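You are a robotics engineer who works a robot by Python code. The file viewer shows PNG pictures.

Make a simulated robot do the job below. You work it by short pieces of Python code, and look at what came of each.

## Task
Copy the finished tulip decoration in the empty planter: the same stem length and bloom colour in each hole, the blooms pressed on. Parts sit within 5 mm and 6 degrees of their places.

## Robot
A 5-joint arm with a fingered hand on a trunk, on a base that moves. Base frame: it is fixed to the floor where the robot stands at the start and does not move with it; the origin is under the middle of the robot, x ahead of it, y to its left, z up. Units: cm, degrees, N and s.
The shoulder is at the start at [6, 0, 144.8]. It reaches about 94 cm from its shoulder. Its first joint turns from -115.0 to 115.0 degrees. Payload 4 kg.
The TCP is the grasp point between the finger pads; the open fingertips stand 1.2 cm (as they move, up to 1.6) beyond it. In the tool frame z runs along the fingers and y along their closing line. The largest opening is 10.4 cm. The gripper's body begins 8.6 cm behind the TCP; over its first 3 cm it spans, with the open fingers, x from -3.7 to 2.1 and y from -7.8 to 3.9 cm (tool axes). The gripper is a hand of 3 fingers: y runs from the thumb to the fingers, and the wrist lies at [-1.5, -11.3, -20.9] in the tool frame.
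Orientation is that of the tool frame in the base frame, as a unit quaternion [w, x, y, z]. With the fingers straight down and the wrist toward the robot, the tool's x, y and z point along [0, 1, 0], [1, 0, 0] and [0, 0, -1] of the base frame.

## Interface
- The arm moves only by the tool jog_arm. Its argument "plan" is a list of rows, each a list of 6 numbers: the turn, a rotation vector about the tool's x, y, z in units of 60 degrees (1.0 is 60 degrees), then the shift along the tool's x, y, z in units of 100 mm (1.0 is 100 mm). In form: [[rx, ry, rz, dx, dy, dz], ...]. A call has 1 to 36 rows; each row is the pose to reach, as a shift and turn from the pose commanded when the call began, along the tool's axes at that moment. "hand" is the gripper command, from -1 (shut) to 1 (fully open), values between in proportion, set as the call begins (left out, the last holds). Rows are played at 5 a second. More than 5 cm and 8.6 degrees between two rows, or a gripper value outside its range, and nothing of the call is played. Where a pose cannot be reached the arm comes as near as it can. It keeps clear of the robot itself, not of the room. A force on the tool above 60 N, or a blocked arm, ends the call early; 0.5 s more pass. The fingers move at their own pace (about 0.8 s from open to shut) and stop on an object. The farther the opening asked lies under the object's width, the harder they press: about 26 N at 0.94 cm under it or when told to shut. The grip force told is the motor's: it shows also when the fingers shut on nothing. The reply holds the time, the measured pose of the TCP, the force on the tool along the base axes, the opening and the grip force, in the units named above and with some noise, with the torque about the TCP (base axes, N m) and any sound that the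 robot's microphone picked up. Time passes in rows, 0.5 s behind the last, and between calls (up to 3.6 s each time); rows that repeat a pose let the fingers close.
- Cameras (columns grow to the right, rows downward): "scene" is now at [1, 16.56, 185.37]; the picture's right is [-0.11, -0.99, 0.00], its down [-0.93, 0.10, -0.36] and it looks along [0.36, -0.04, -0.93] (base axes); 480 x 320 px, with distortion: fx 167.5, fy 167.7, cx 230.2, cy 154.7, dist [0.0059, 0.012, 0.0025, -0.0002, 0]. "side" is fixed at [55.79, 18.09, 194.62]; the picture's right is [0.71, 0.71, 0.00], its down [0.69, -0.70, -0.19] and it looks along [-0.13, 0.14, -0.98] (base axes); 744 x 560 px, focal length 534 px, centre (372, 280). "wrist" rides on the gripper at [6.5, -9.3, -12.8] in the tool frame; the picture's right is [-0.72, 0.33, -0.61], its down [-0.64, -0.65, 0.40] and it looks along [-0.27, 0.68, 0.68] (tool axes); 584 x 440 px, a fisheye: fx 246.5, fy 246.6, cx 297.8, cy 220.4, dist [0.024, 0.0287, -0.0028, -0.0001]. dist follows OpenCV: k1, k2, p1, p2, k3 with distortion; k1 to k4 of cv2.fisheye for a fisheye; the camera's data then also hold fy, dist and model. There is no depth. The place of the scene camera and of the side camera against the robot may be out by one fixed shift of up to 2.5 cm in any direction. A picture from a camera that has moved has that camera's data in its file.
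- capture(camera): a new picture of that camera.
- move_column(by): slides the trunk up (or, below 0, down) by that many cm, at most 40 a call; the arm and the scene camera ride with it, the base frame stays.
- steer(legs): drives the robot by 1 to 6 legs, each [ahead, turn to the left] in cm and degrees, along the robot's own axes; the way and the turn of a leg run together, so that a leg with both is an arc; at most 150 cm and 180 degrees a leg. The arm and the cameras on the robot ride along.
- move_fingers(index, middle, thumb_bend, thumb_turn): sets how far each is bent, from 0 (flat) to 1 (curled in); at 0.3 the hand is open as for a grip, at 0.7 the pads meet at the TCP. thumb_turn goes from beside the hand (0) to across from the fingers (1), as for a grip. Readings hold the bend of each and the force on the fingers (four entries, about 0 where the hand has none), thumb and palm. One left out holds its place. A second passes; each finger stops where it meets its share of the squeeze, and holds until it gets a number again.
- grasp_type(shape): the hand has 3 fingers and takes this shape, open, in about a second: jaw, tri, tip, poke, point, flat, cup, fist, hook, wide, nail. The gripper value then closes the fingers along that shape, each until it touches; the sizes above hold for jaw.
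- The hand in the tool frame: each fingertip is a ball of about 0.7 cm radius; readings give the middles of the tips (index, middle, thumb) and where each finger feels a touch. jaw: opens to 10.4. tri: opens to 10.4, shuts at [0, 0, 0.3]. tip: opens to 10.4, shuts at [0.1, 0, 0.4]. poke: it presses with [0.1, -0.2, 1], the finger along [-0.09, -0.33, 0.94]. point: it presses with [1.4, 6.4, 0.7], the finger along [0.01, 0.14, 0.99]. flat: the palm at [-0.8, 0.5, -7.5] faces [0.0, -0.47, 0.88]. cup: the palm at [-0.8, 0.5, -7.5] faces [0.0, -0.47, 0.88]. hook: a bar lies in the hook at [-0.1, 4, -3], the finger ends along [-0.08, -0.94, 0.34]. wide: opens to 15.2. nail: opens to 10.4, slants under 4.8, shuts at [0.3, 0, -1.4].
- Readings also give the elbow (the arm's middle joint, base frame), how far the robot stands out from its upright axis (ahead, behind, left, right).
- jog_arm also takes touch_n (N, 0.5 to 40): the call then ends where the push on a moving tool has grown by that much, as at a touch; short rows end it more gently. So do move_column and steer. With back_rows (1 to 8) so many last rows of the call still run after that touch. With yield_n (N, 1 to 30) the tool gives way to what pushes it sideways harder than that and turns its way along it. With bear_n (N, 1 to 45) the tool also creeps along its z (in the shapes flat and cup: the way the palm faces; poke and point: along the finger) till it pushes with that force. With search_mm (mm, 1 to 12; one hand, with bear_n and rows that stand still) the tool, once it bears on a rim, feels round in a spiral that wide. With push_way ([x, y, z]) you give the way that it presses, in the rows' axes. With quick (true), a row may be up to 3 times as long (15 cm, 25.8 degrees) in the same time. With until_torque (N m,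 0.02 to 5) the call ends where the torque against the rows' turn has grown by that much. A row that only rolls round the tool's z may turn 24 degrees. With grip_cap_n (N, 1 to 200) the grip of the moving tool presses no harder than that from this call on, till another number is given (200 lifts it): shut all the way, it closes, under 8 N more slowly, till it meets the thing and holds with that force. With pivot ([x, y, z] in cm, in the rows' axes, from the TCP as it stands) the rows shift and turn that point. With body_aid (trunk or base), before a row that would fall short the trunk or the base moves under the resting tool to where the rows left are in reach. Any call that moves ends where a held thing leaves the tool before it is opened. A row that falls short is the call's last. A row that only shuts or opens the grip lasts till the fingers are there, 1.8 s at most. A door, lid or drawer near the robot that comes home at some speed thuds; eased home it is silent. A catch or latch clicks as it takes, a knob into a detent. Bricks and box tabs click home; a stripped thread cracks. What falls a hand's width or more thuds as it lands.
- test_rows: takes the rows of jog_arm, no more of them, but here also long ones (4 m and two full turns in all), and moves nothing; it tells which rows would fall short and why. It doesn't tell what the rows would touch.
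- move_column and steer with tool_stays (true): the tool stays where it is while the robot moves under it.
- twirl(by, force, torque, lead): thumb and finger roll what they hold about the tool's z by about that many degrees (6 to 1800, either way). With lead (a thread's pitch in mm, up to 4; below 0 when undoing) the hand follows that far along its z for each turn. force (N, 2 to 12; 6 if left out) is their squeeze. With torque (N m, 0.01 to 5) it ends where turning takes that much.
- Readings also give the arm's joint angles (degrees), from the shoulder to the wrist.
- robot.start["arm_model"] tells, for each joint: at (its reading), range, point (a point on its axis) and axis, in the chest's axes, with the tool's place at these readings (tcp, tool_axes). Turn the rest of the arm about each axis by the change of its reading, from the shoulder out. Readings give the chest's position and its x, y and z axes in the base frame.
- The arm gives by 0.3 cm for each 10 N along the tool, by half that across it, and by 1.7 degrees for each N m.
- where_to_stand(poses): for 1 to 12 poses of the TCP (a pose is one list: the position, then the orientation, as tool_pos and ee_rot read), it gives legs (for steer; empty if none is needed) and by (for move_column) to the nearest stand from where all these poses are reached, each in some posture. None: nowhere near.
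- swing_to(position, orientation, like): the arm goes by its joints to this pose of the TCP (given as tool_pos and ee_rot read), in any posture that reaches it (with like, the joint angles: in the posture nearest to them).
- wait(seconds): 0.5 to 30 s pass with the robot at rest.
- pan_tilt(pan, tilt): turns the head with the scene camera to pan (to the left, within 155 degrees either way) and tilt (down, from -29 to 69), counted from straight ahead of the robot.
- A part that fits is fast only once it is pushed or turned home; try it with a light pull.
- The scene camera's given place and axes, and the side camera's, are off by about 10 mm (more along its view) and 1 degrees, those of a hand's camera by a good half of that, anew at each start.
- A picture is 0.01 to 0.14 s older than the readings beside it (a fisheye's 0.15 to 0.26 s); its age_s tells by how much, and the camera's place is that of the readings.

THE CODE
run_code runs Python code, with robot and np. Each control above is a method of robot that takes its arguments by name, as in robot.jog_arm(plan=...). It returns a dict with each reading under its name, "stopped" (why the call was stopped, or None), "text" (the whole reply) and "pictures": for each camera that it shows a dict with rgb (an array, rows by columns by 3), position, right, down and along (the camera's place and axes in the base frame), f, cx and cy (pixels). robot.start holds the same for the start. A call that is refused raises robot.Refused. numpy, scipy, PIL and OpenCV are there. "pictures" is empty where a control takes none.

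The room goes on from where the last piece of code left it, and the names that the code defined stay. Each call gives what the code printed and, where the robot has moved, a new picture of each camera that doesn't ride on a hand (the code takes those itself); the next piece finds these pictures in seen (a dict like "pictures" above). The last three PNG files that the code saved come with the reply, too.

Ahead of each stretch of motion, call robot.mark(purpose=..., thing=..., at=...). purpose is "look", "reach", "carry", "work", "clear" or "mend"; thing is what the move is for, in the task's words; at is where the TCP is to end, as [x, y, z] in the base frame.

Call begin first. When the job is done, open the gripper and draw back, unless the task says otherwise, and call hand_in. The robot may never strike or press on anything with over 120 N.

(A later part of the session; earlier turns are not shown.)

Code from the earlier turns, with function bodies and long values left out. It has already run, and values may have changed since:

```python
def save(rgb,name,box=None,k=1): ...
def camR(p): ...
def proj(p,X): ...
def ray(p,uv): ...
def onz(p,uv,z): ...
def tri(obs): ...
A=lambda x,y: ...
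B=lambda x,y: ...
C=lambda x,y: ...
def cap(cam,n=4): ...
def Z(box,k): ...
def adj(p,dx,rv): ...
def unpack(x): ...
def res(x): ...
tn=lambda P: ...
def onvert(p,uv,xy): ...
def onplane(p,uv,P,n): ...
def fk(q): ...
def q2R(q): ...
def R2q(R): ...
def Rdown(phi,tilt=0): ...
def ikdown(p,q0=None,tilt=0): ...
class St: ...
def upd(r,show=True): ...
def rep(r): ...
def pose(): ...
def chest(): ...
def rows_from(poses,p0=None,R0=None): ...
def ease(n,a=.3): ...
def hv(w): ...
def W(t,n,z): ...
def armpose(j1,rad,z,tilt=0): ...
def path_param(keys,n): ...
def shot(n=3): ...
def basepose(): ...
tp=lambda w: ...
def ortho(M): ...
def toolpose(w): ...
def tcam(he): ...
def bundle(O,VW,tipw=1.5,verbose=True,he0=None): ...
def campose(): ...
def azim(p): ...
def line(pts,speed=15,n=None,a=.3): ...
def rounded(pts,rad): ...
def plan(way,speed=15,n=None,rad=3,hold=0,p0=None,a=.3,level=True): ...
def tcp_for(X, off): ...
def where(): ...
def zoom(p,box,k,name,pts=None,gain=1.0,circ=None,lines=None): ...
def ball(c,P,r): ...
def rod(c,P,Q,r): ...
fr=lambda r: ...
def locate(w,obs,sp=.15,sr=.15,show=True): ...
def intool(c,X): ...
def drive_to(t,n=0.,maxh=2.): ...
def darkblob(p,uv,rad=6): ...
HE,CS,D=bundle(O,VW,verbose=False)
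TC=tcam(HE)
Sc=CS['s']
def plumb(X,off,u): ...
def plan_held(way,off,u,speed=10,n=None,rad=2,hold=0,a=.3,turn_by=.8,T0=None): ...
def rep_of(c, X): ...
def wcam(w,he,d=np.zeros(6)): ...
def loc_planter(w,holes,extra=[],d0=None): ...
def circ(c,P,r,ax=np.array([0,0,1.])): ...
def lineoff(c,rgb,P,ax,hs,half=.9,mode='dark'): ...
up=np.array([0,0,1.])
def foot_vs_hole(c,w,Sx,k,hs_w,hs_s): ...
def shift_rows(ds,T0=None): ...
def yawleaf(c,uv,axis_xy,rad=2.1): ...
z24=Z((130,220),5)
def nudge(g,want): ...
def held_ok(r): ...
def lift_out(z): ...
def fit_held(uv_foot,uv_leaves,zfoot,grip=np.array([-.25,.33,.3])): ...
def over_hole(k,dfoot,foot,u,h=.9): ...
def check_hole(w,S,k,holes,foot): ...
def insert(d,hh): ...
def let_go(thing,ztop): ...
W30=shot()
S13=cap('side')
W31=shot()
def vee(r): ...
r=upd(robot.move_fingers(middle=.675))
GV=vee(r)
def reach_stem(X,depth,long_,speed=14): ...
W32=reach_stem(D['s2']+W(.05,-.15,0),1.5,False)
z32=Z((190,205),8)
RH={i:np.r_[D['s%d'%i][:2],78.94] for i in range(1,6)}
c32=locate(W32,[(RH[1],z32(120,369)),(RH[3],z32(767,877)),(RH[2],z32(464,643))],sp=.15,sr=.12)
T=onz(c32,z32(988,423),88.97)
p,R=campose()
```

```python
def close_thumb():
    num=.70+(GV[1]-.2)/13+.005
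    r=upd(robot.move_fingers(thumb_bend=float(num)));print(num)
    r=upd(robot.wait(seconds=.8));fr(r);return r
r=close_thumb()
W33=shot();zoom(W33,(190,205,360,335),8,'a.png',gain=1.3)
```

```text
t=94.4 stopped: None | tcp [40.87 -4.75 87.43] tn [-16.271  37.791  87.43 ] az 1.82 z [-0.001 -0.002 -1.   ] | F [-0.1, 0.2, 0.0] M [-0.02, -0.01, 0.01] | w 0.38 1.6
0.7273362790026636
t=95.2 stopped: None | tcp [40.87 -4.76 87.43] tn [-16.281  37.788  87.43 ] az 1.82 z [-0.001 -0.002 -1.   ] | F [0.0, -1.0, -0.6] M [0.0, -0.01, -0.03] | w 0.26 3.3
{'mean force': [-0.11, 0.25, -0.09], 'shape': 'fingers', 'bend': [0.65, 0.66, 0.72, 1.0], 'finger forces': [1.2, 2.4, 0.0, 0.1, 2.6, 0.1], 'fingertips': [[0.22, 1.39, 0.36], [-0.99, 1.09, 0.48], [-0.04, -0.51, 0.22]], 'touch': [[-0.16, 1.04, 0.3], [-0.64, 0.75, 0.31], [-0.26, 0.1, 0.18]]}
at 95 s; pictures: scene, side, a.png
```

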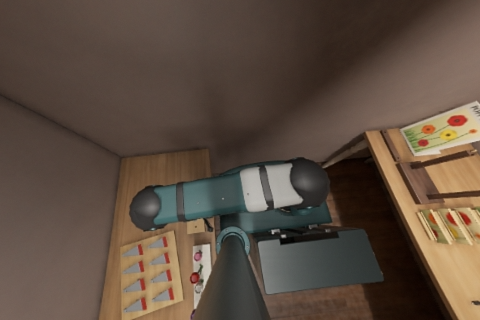

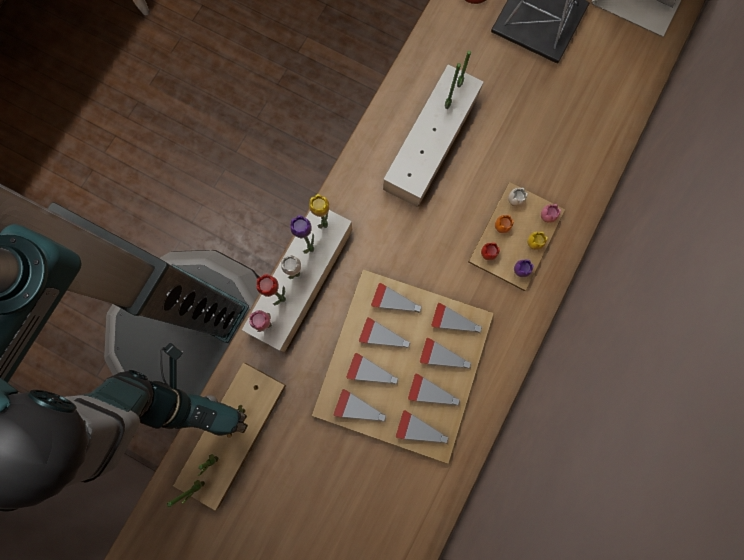

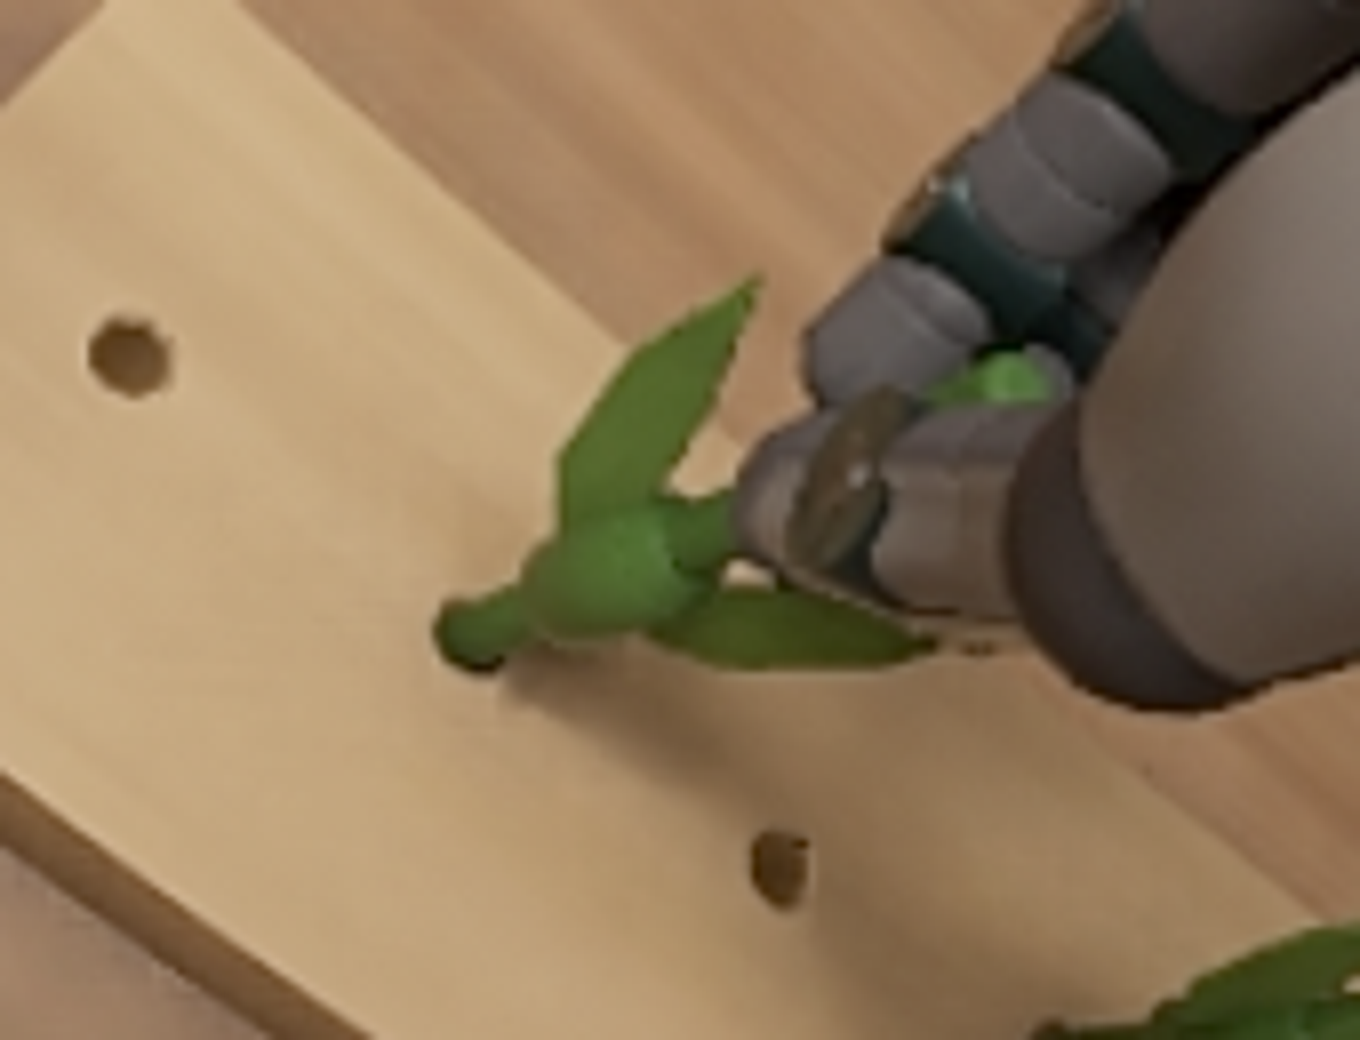

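```python
robot.mark(purpose='carry',thing='short stem',at=[float(v) for v in W(56.3,45.2,90)])
r=lift_out(99)
W34=shot();zoom(W34,(190,205,360,335),8,'a.png',gain=1.0)
```

```text
t=97.9 stopped: None | tcp [47.93 -2.68 99.01] tn [-16.313  45.148  99.01 ] az 1.47 z [ 0.002  0.003 -1.   ] | F [0.3, -0.2, -0.9] M [-0.04, -0.02, -0.01] | w 0.09 2.1
{'shape': 'fingers', 'bend': [0.66, 0.66, 0.71, 1.0], 'finger forces': [0.5, 2.2, 0.0, 0.0, 2.3, 0.2], 'fingertips': [[0.2, 1.29, 0.28], [-1.08, 1.13, 0.4], [0.16, -0.34, 0.27]], 'touch': [[-0.26, 0.88, 0.32], [-0.67, 0.85, 0.45], [-0.21, 0.14, 0.33]]}
at 98 s; pictures: scene, side, a.png
```

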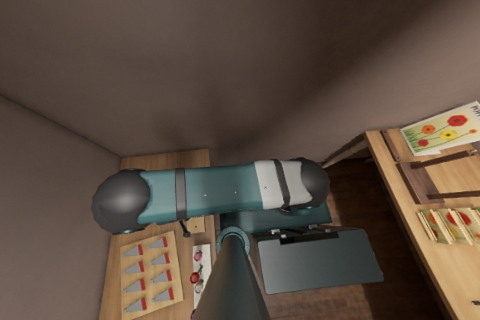

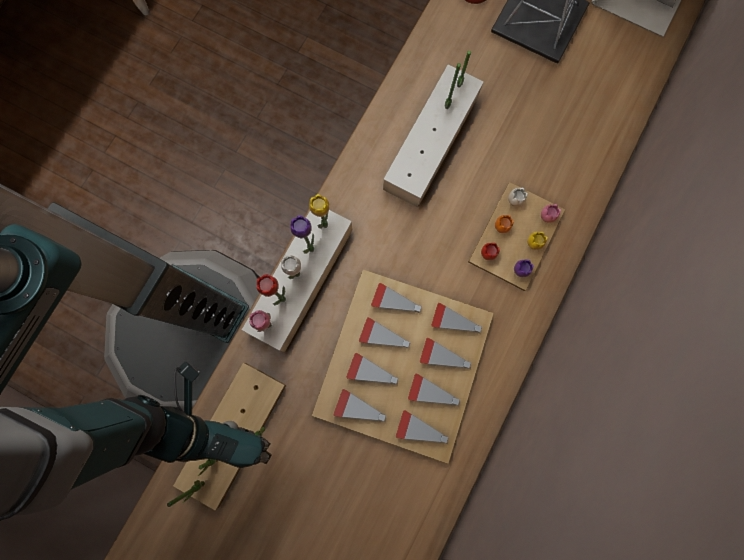

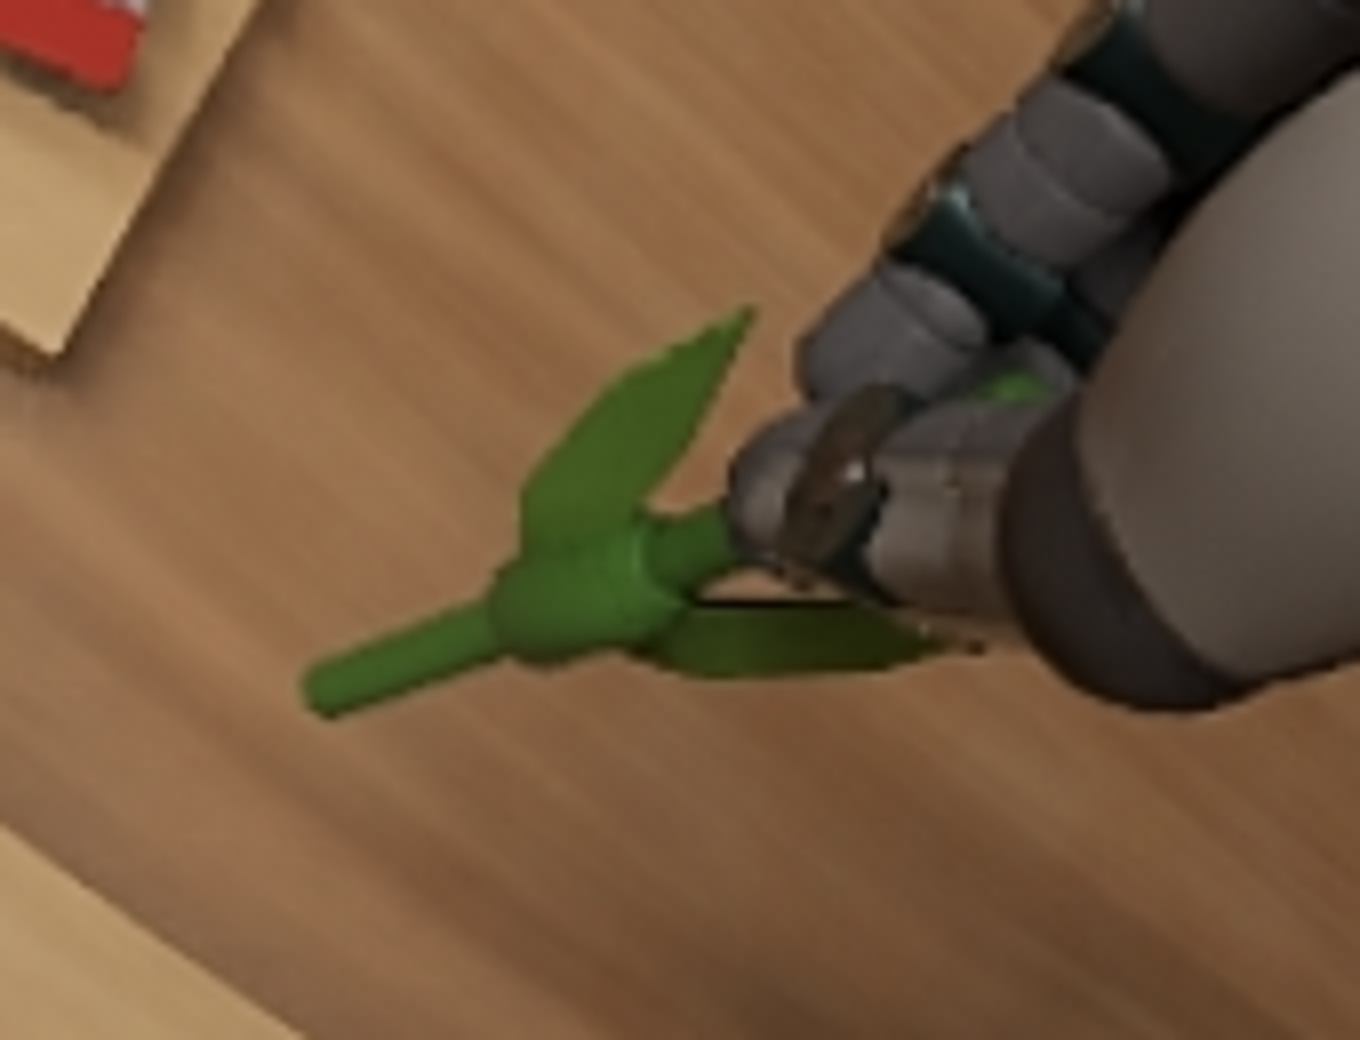

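```python
r=upd(robot.wait(seconds=.5));fr(r)
W35=shot();zoom(W35,(190,205,360,335),8,'a.png',gain=1.0)
foot,u,ly=fit_held(z32(330,690),[z32(756,304),z32(950,643)],10.85,grip=np.array([-.42,.42,.33]))
```

```text
t=98.4 stopped: None | tcp [47.95 -2.68 99.02] tn [-16.318  45.167  99.02 ] az 1.31 z [ 0.001  0.002 -1.   ] | F [0.7, -0.8, 0.2] M [0.01, 0.0, -0.01] | w 0.09 2.4
{'mean force': [-0.01, 0.1, -0.06], 'shape': 'fingers', 'bend': [0.66, 0.66, 0.71, 1.0], 'finger forces': [0.4, 2.2, 0.0, 0.1, 2.2, 0.0], 'fingertips': [[0.2, 1.29, 0.28], [-1.08, 1.13, 0.4], [0.18, -0.36, 0.19]], 'touch': [[-0.28, 0.88, 0.27], [-0.66, 0.8, 0.42], [-0.24, 0.16, 0.29]]}
foot [ 0.194 -0.152 11.287] lean [ 3.199 -2.984] leaf yaw to +y 24.0 res [-0.2 -0.2  3.6 -2.3 -3.9  3.2  3. ]
at 98 s; pictures: scene, side, a.png
```

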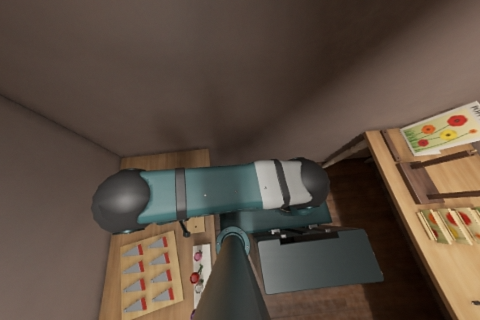

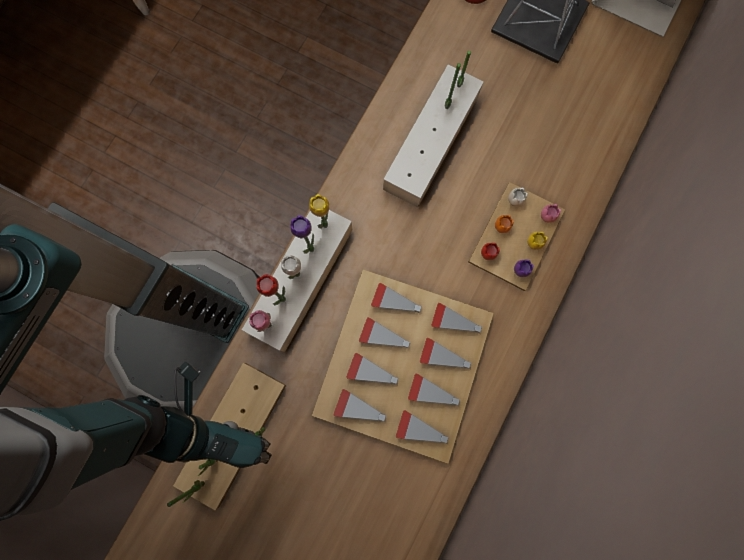

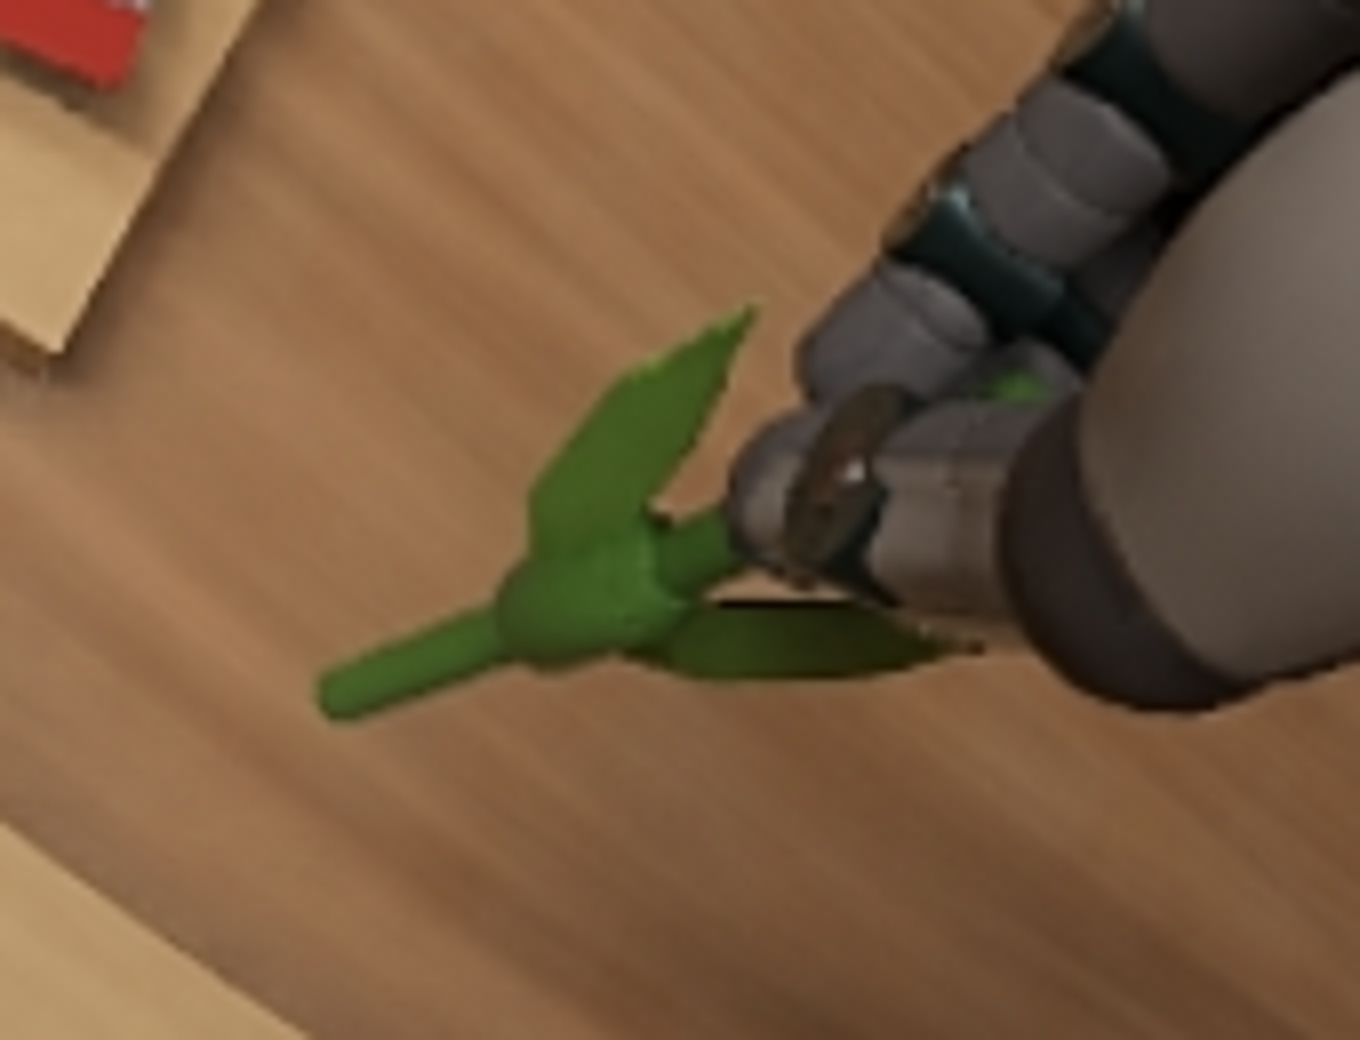

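```python
for j1 in [-100,-105,-108,-111]:
    rad=45.3/np.cos(np.radians(j1+90))
    pp=[armpose(j1,rad,99),armpose(j1,rad,89.5),armpose(j1,rad,102)]
    print(j1,robot.test_rows(plan=rows_from(pp))['text'].split('\n')[0])
```

```text
-100 every row is in reach
-105 every row is in reach
-108 every row is in reach
-111 every row is in reach
at 98 s; pictures: scene, side
```

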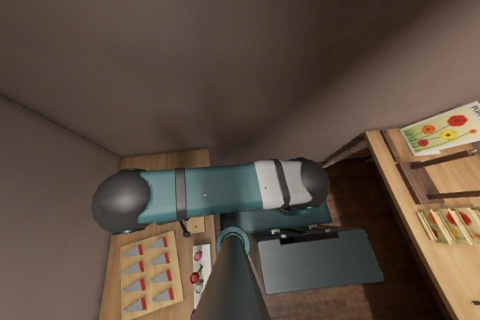

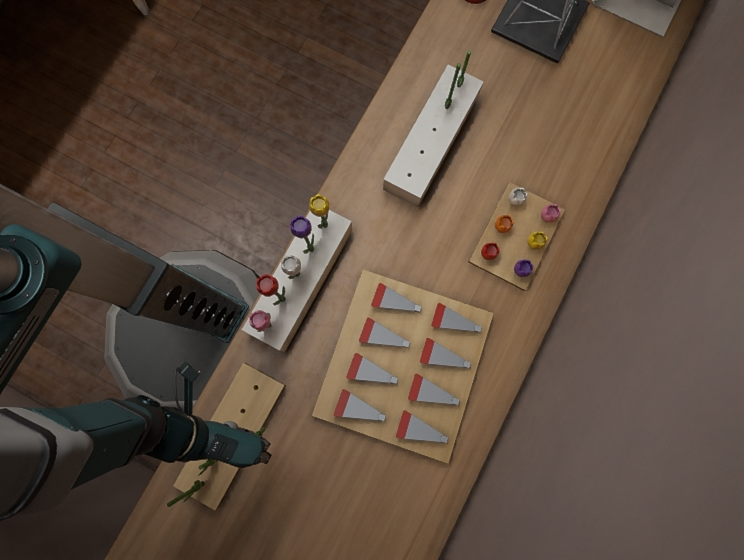

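```python
foot,u,ly=fit_held(z32(346,695),[z32(758,302),None],10.85,grip=np.array([-.40,.42,.33]))
az=float(np.clip(ly-1.5*np.degrees(u[0]),-25,18.5));print(az)
sh_t=56.04-45.4*np.tan(np.radians(az))-1.3/np.cos(np.radians(az))
r=drive_to(sh_t+6+.4);fr(r)
where()
W36=shot();zoom(W36,(100,150,360,380),5,'a.png')
S14=cap('side');zoom(S14,(360,70,490,220),7,'b.png')
```

```text
foot [ 0.144 -0.348 10.618] lean [ 3.016 -4.259] leaf yaw to +y 4.6 res [-0.1 -0.1 -1.9 -1.6 -1. ]
0.11789389468932576
t=102.5 stopped: None | tcp [27.   68.06 98.98] tn [57.458 45.384 98.98 ] az 1.15 z [ 0.002  0.003 -1.   ] | F [0.4, 0.2, -0.8] M [0.01, -0.01, 0.02] | w 0.09 2.2
leg -74.03094016862418 0.0 base [61.03  0.14 -0.24] [-17.23, 58.55, -73.7]
{'shape': 'fingers', 'bend': [0.66, 0.66, 0.71, 1.0], 'finger forces': [0.3, 2.2, 0.1, 0.1, 2.1, 0.0], 'fingertips': [[0.2, 1.29, 0.28], [-1.08, 1.13, 0.4], [0.18, -0.36, 0.19]], 'touch': [[-0.39, 0.88, 0.3], [-0.7, 0.71, 0.41], [-0.22, 0.11, 0.32]]}
cam tcp [57.441 45.384 99.059] az 1.13 (ideal 1.15) tilt t,n [-0.027  0.157]
at 102 s; pictures: scene, side, a.png, b.png
```

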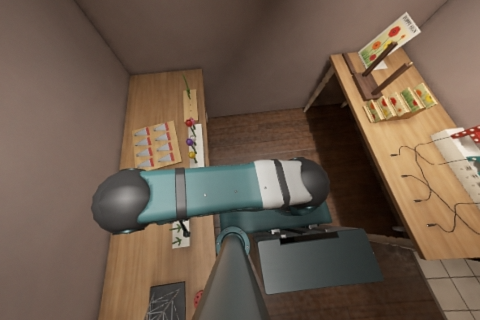

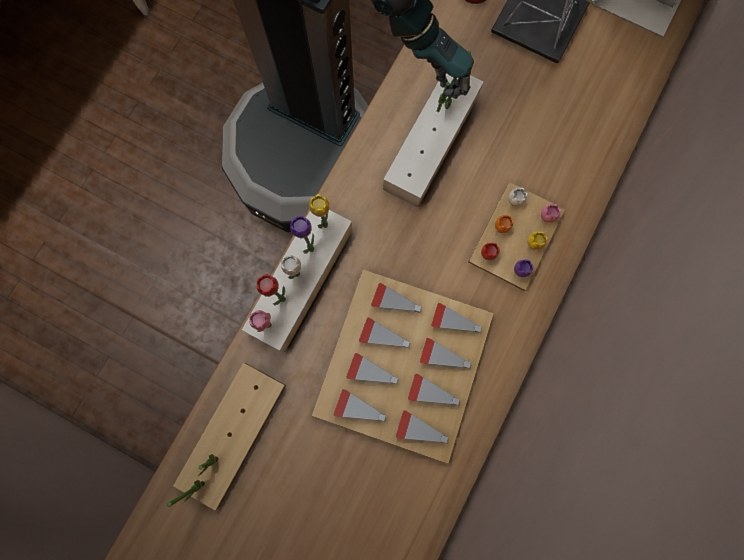

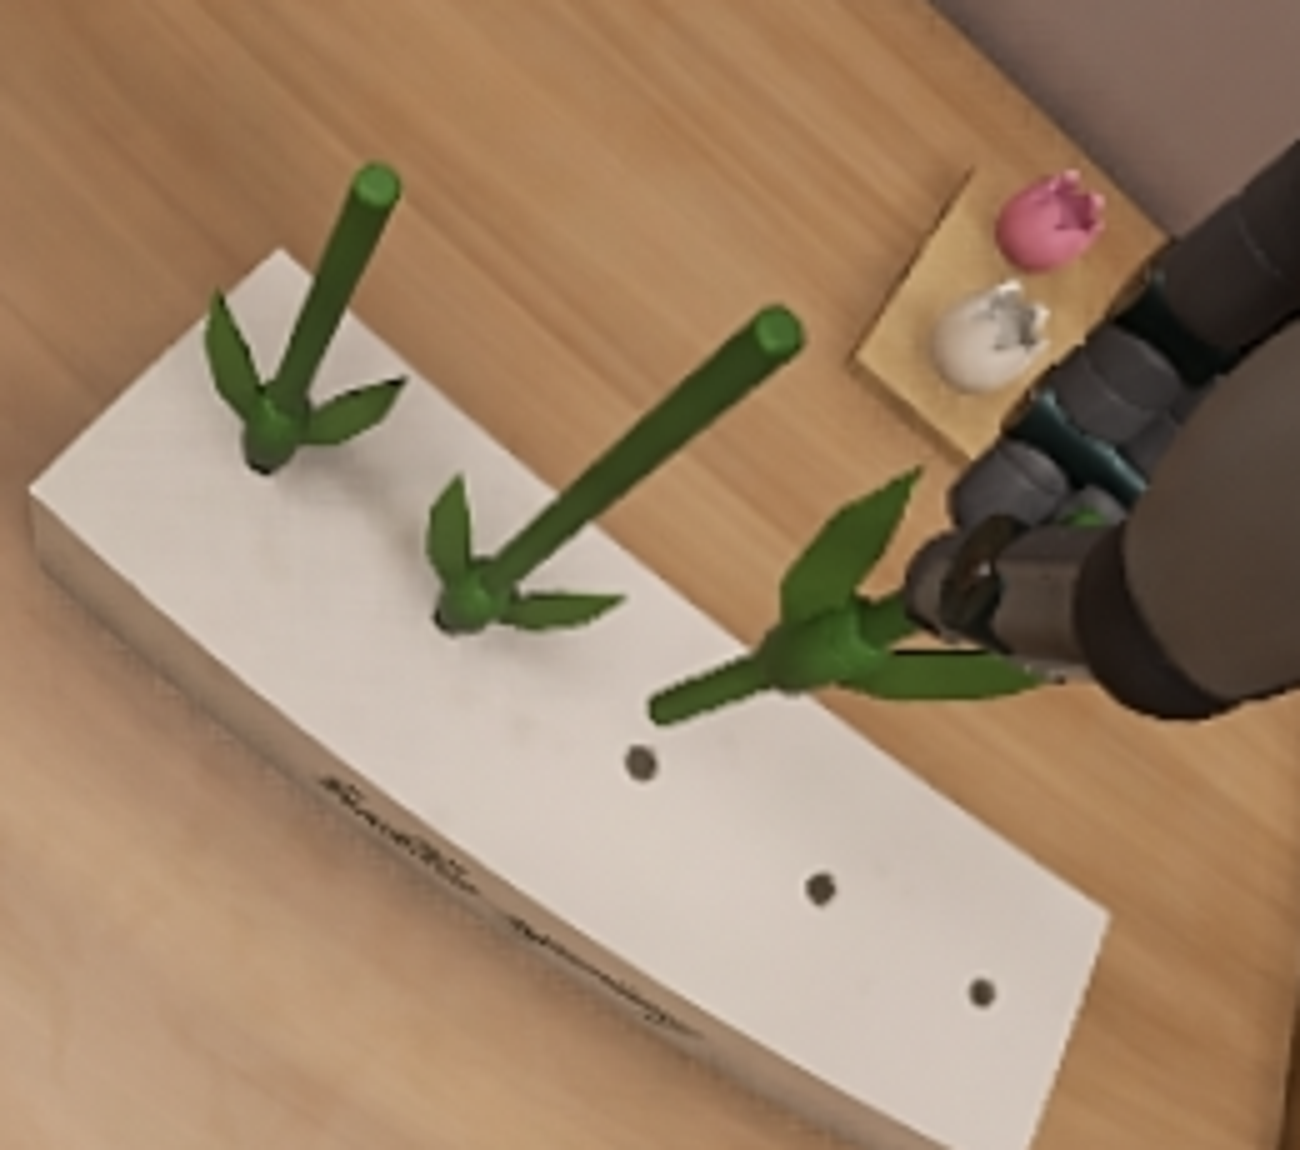

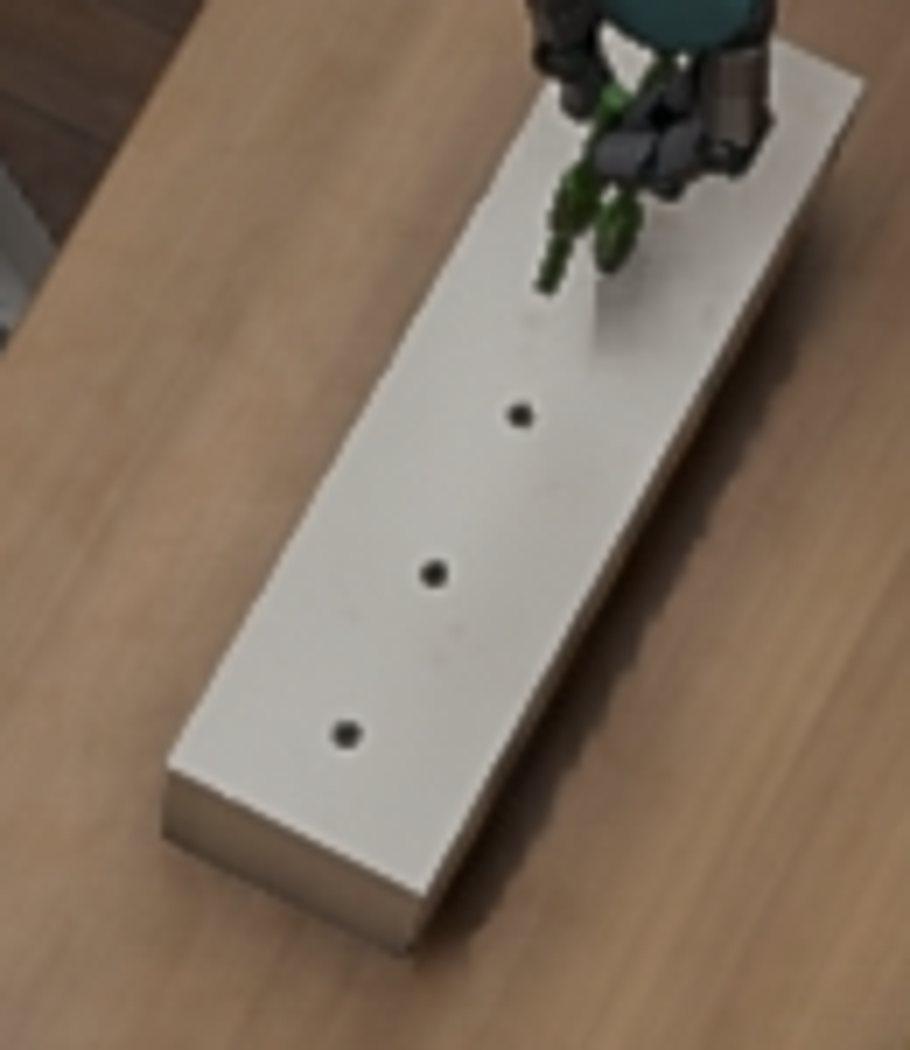

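```python
zoom(W36,(222,228,332,308),12,'a.png',gain=1.4)
zoom(S14,(425,70,465,135),16,'b.png',gain=1.3)
```

```text
at 102 s; pictures: a.png, b.png
```

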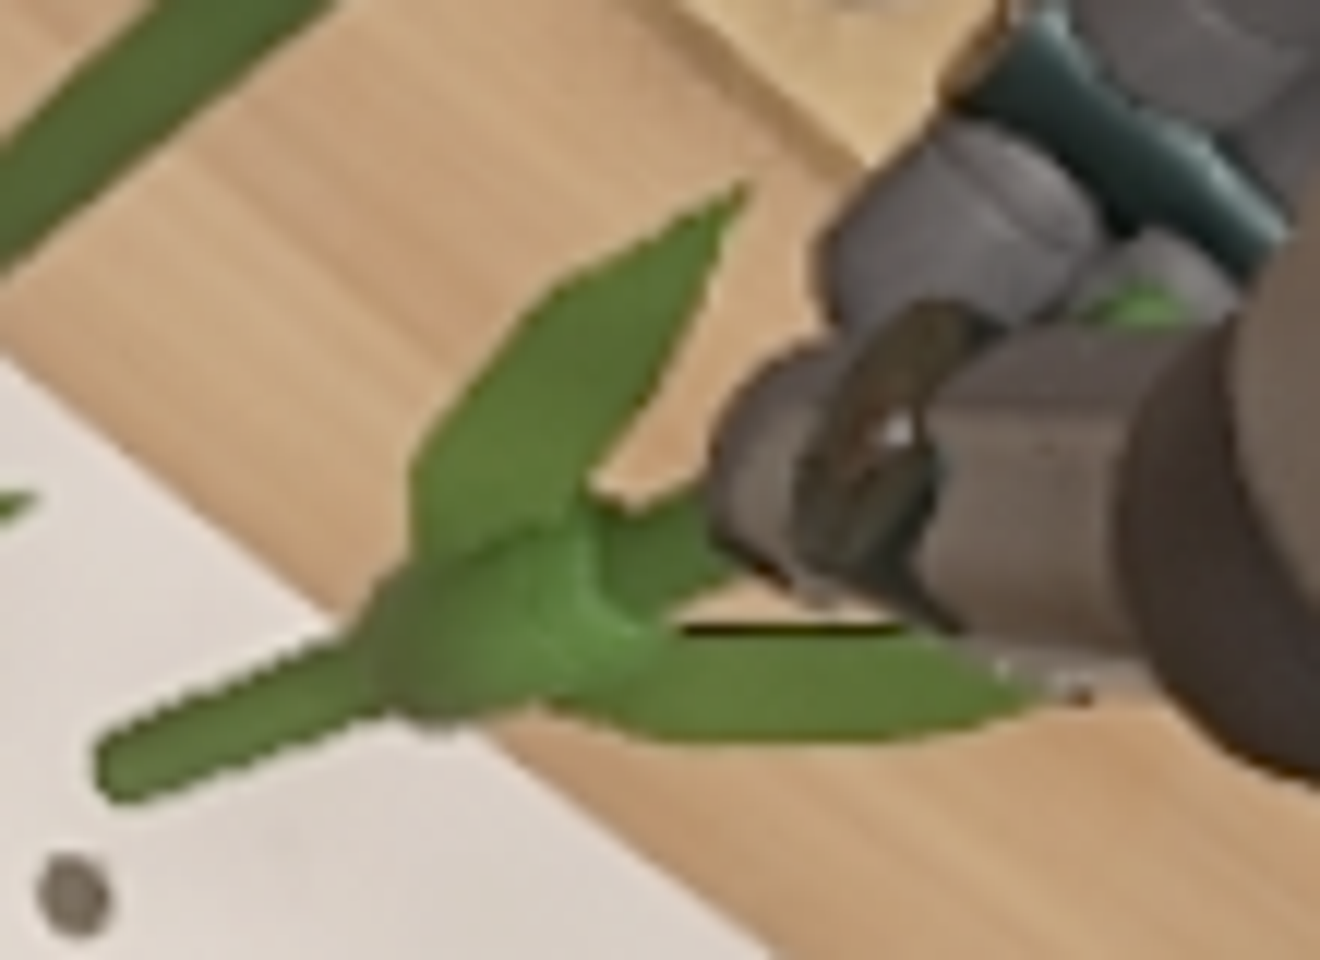

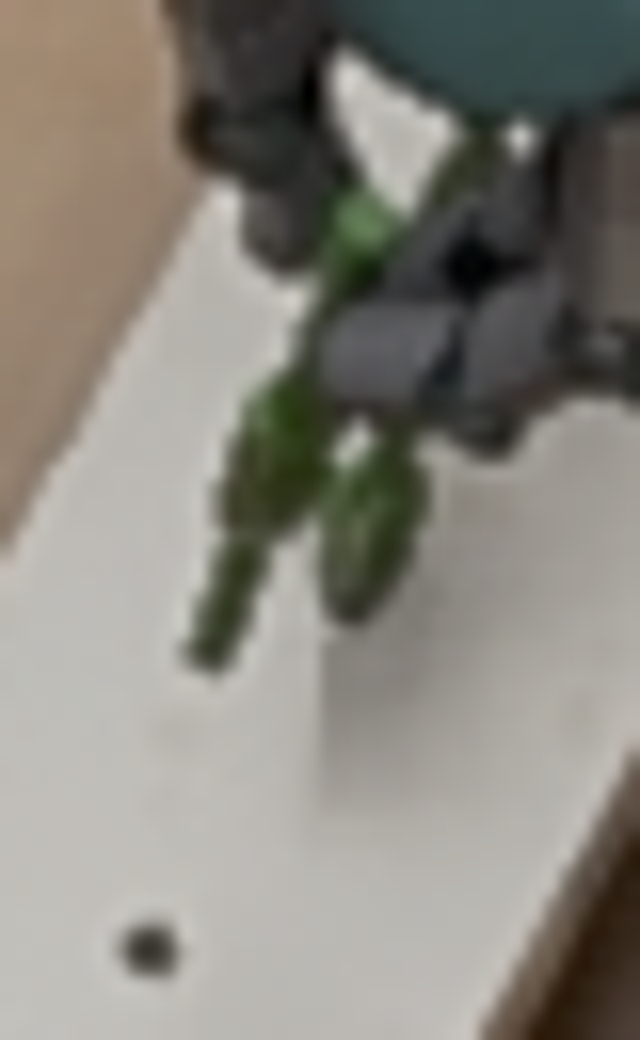

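```python
z36=Z((222,228),12);zs14=Z((425,70),16);za=Z((100,150),5)
c36=loc_planter(W36,['h3','h2','h1'],extra=[(D['pBL'],za(280,245)),(D['pFL'],za(28,489)),(D['pBR'],za(1112,915))],d0=np.zeros(6))
F,e=tri([(c36,z36(130,767)),(Sc,zs14(209,650))]);print('foot',intool(c36,F),e,tn(F-D['h3']))
for tip in [(1100,672),(1130,668),(1160,664)]:
    foot,u,ly=fit_held(z36(130,767),[z36(752,178),z36(*tip)],10.8,grip=np.array([-.40,.42,.33]))
print('4:',yawleaf(c36,za(460,474),D['h4']),yawleaf(c36,za(627,598),D['h4']))
```

```text
shift [ 0.013 -0.042 -0.205] rot [0.15  0.068 0.012] res [[-0.0, 0.3], [0.1, 0.1], [-0.2, 0.0], [0.3, 0.1], [-0.2, -0.1], [-0.0, -0.4]]
foot [ 0.147 -0.384 10.681] [np.float64(0.03259463440904955), np.float64(0.03259463440906267)] [ 1.582 -0.628  5.24 ]
foot [ 0.077 -0.216 11.019] lean [ 2.552 -3.4  ] leaf yaw to +y 17.2 res [-0.2 -0.1  1.8 -2.5 -3.5  1.8  0.8]
foot [ 0.108 -0.267 10.895] lean [ 2.746 -3.712] leaf yaw to +y 14.0 res [-0.1 -0.1  0.8 -2.1 -3.2  0.4 -0.8]
foot [ 0.137 -0.315 10.775] lean [ 2.932 -4.019] leaf yaw to +y 11.3 res [ 0.   0.  -0.2 -1.4 -3.  -1.2 -2.2]
4: [(-21.2, 91.19), (20.3, 88.04)] [(-138.8, 92.94), (179.6, 90.05)]
at 102 s; pictures: none, as the robot has not moved
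```

```python
foot=np.array([.14,-.36,10.72]);u=foot-np.array([-.40,.42,.33])
r=drive_to(basepose()[0]-8.0);fr(r)
T0=campose();p,R=T0;X=D['h3']+W(0,.08,.15)+up*.9
rows=plan_held([X+up*3.0,X],foot,u,speed=11,rad=2.5,hold=1,T0=T0,a=.35);print(len(rows))
r=upd(robot.jog_arm(plan=rows));fr(r)
W37=shot();S15=cap('side')
d,hh=check_hole(W37,S15,'h3',['h2','h1'],foot)
zoom(W37,(100,150,360,380),5,'b.png')
```

```text
t=104.1 stopped: None | tcp [29.14 60.43 99.03] tn [49.535 45.246 99.03 ] az 1.31 z [ 0.003  0.    -1.   ] | F [-0.3, 0.1, 0.5] M [0.0, 0.02, 0.02] | w 0.09 3.1
leg 8.0 0.0 base [52.98  0.07 -0.16] [-15.26, 50.71, -73.4]
{'shape': 'fingers', 'bend': [0.66, 0.66, 0.71, 1.0], 'finger forces': [0.5, 2.2, 0.0, 0.0, 2.2, 0.0], 'fingertips': [[0.2, 1.29, 0.28], [-1.08, 1.13, 0.4], [0.18, -0.36, 0.19]], 'touch': [[-0.3, 0.82, 0.3], [-0.72, 0.82, 0.36], [-0.31, 0.11, 0.34]]}
8
t=106.0 stopped: None | tcp [26.93 66.88 94.75] tn [56.348 44.979 94.75 ] az 13.73 z [ 0.087 -0.006 -0.996] | F [0.5, 0.4, 0.5] M [0.0, -0.03, -0.04] | w 0.39 2.0
{'shape': 'fingers', 'bend': [0.66, 0.67, 0.67, 1.0], 'finger forces': [0.0, 1.8, 0.0, 0.1, 1.7, 0.1], 'fingertips': [[0.2, 1.29, 0.28], [-1.08, 1.13, 0.4], [-0.12, -0.63, 0.05]], 'touch': [None, [-0.77, 0.68, 0.27], [-0.45, -0.08, 0.14]]}
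shift [-0.034 -0.086 -0.163] rot [ 0.069  0.04  -0.062] res [[0.1, 0.0], [-0.2, 0.0]]
model foot-hole [-0.044 -0.014  0.931]
wrist [-0.35 -0.33 -0.32 -0.34 -0.33 -0.33 -0.34 -0.32] [0.94  0.341] side [0.5  0.49 0.48 0.47 0.47 0.46 0.44 0.42] [-0.231 -0.973]
stem-hole [-0.192 -0.437  0.   ]
at 106 s; pictures: scene, side, a.png, b.png
```

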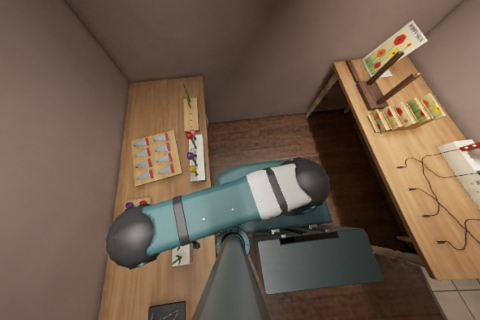

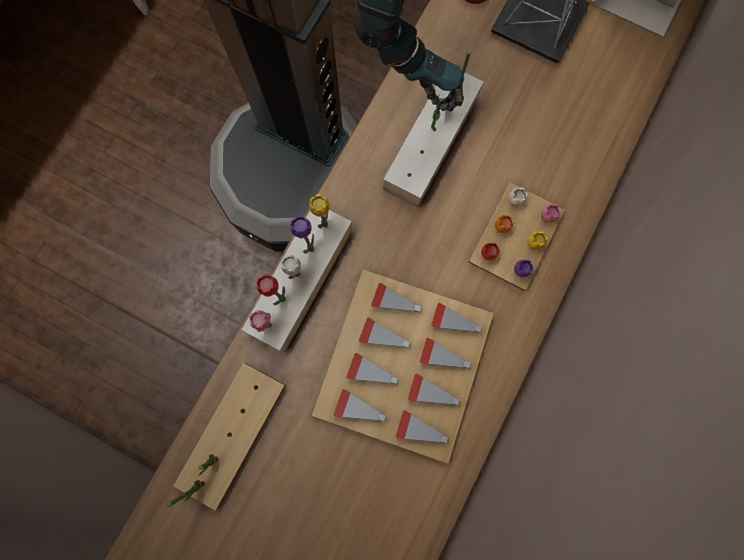

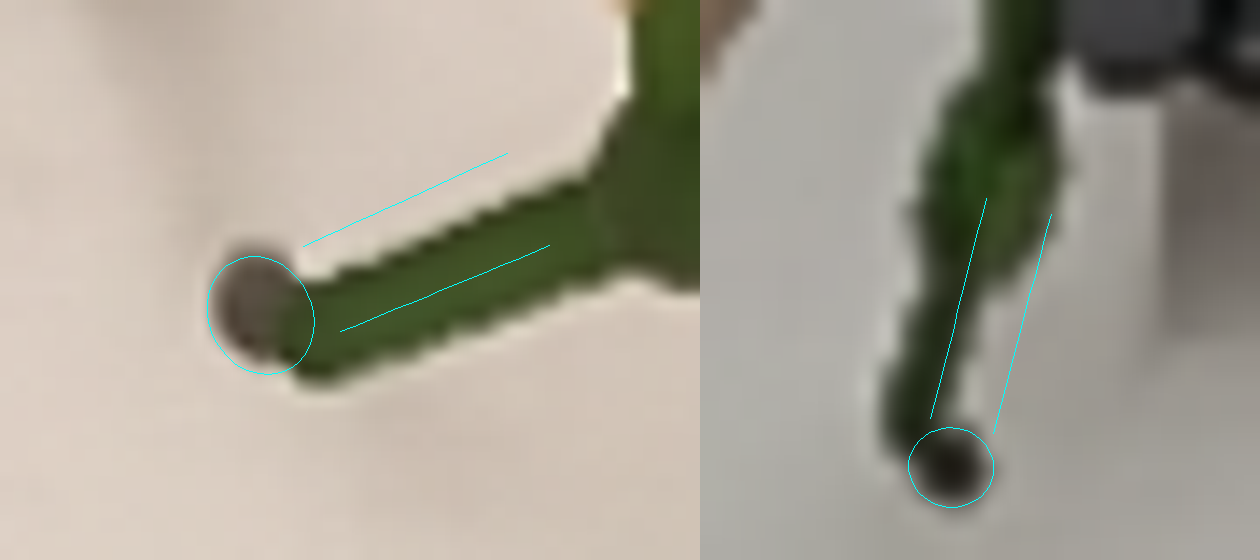

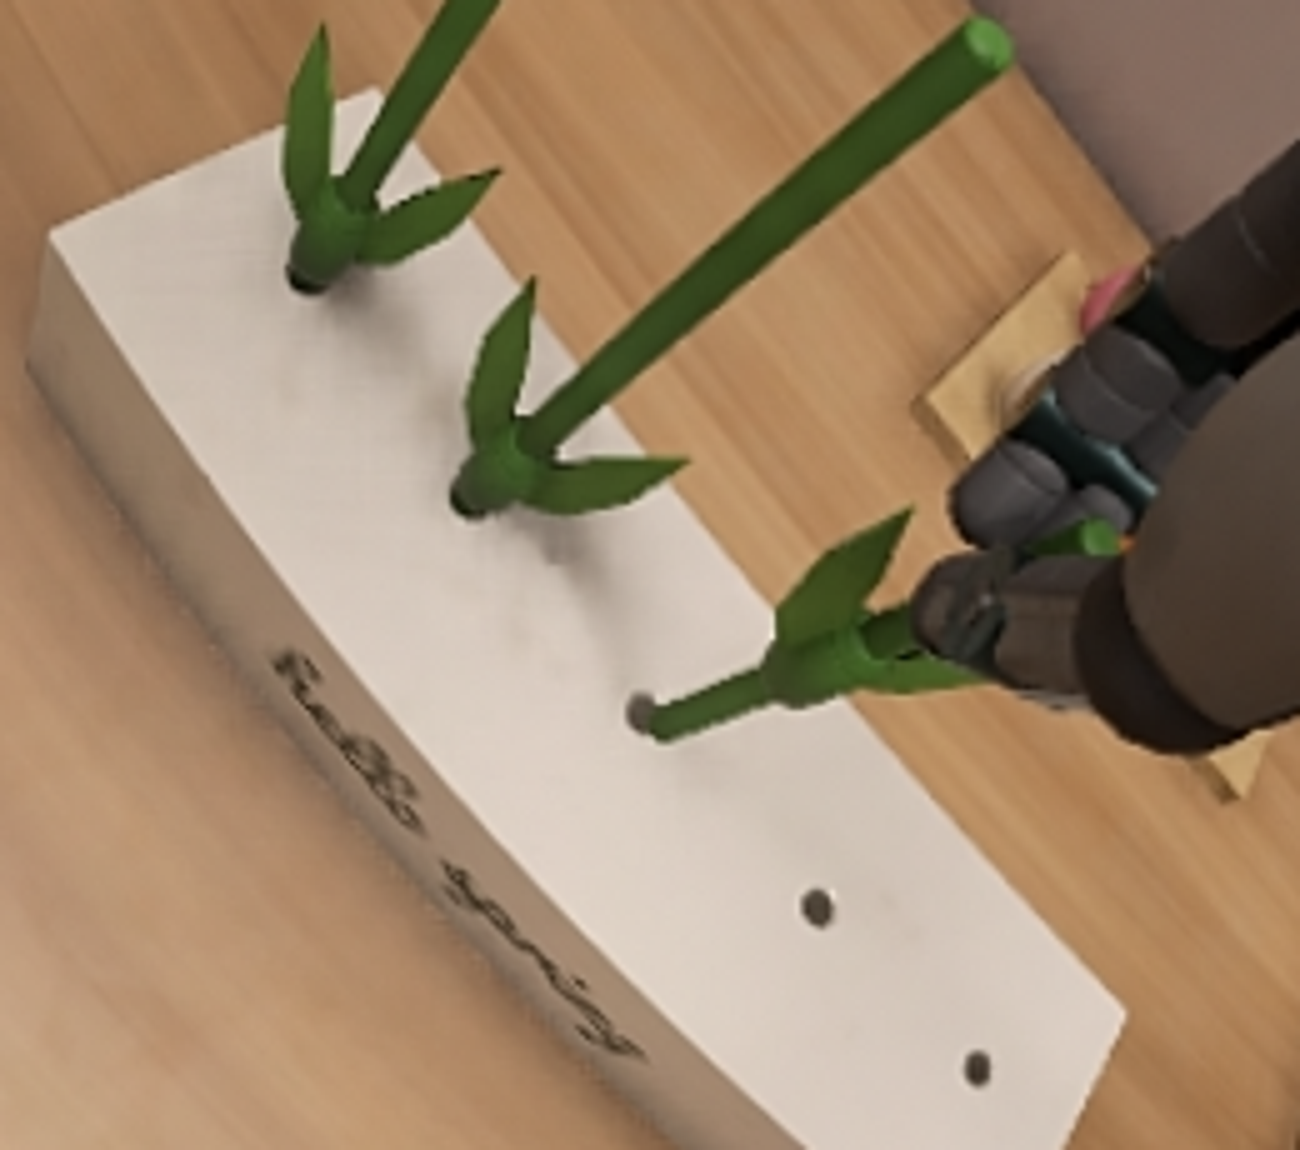

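```python
d=W(-.25,-.46,0)
ds=[-d*.8-up*.1,-d-up*.4,-d-up*.9,-d-up*1.4,-d-up*2.0]
r=upd(robot.jog_arm(plan=shift_rows(ds)));fr(r)
W38=shot();S16=cap('side')
zoom(W38,(190,205,360,335),7,'a.png');zoom(S16,(415,80,475,150),12,'b.png')
```

```text
t=107.5 stopped: None | tcp [27.33 67.16 92.79] tn [56.501 45.442 92.79 ] az 14.05 z [ 0.088 -0.007 -0.996] | F [0.4, 0.1, 0.5] M [0.0, -0.04, 0.01] | w 0.34 2.4
{'shape': 'fingers', 'bend': [0.66, 0.67, 0.74, 1.0], 'finger forces': [0.6, 1.5, 0.0, 0.0, 1.6, 0.1], 'fingertips': [[0.27, 1.32, 0.44], [-1.08, 1.13, 0.4], [-0.12, -0.5, 0.07]], 'touch': [[-0.22, 0.81, 0.3], [-0.83, 0.8, 0.3], [-0.23, 0.06, 0.26]]}
at 107 s; pictures: scene, side, a.png, b.png
```

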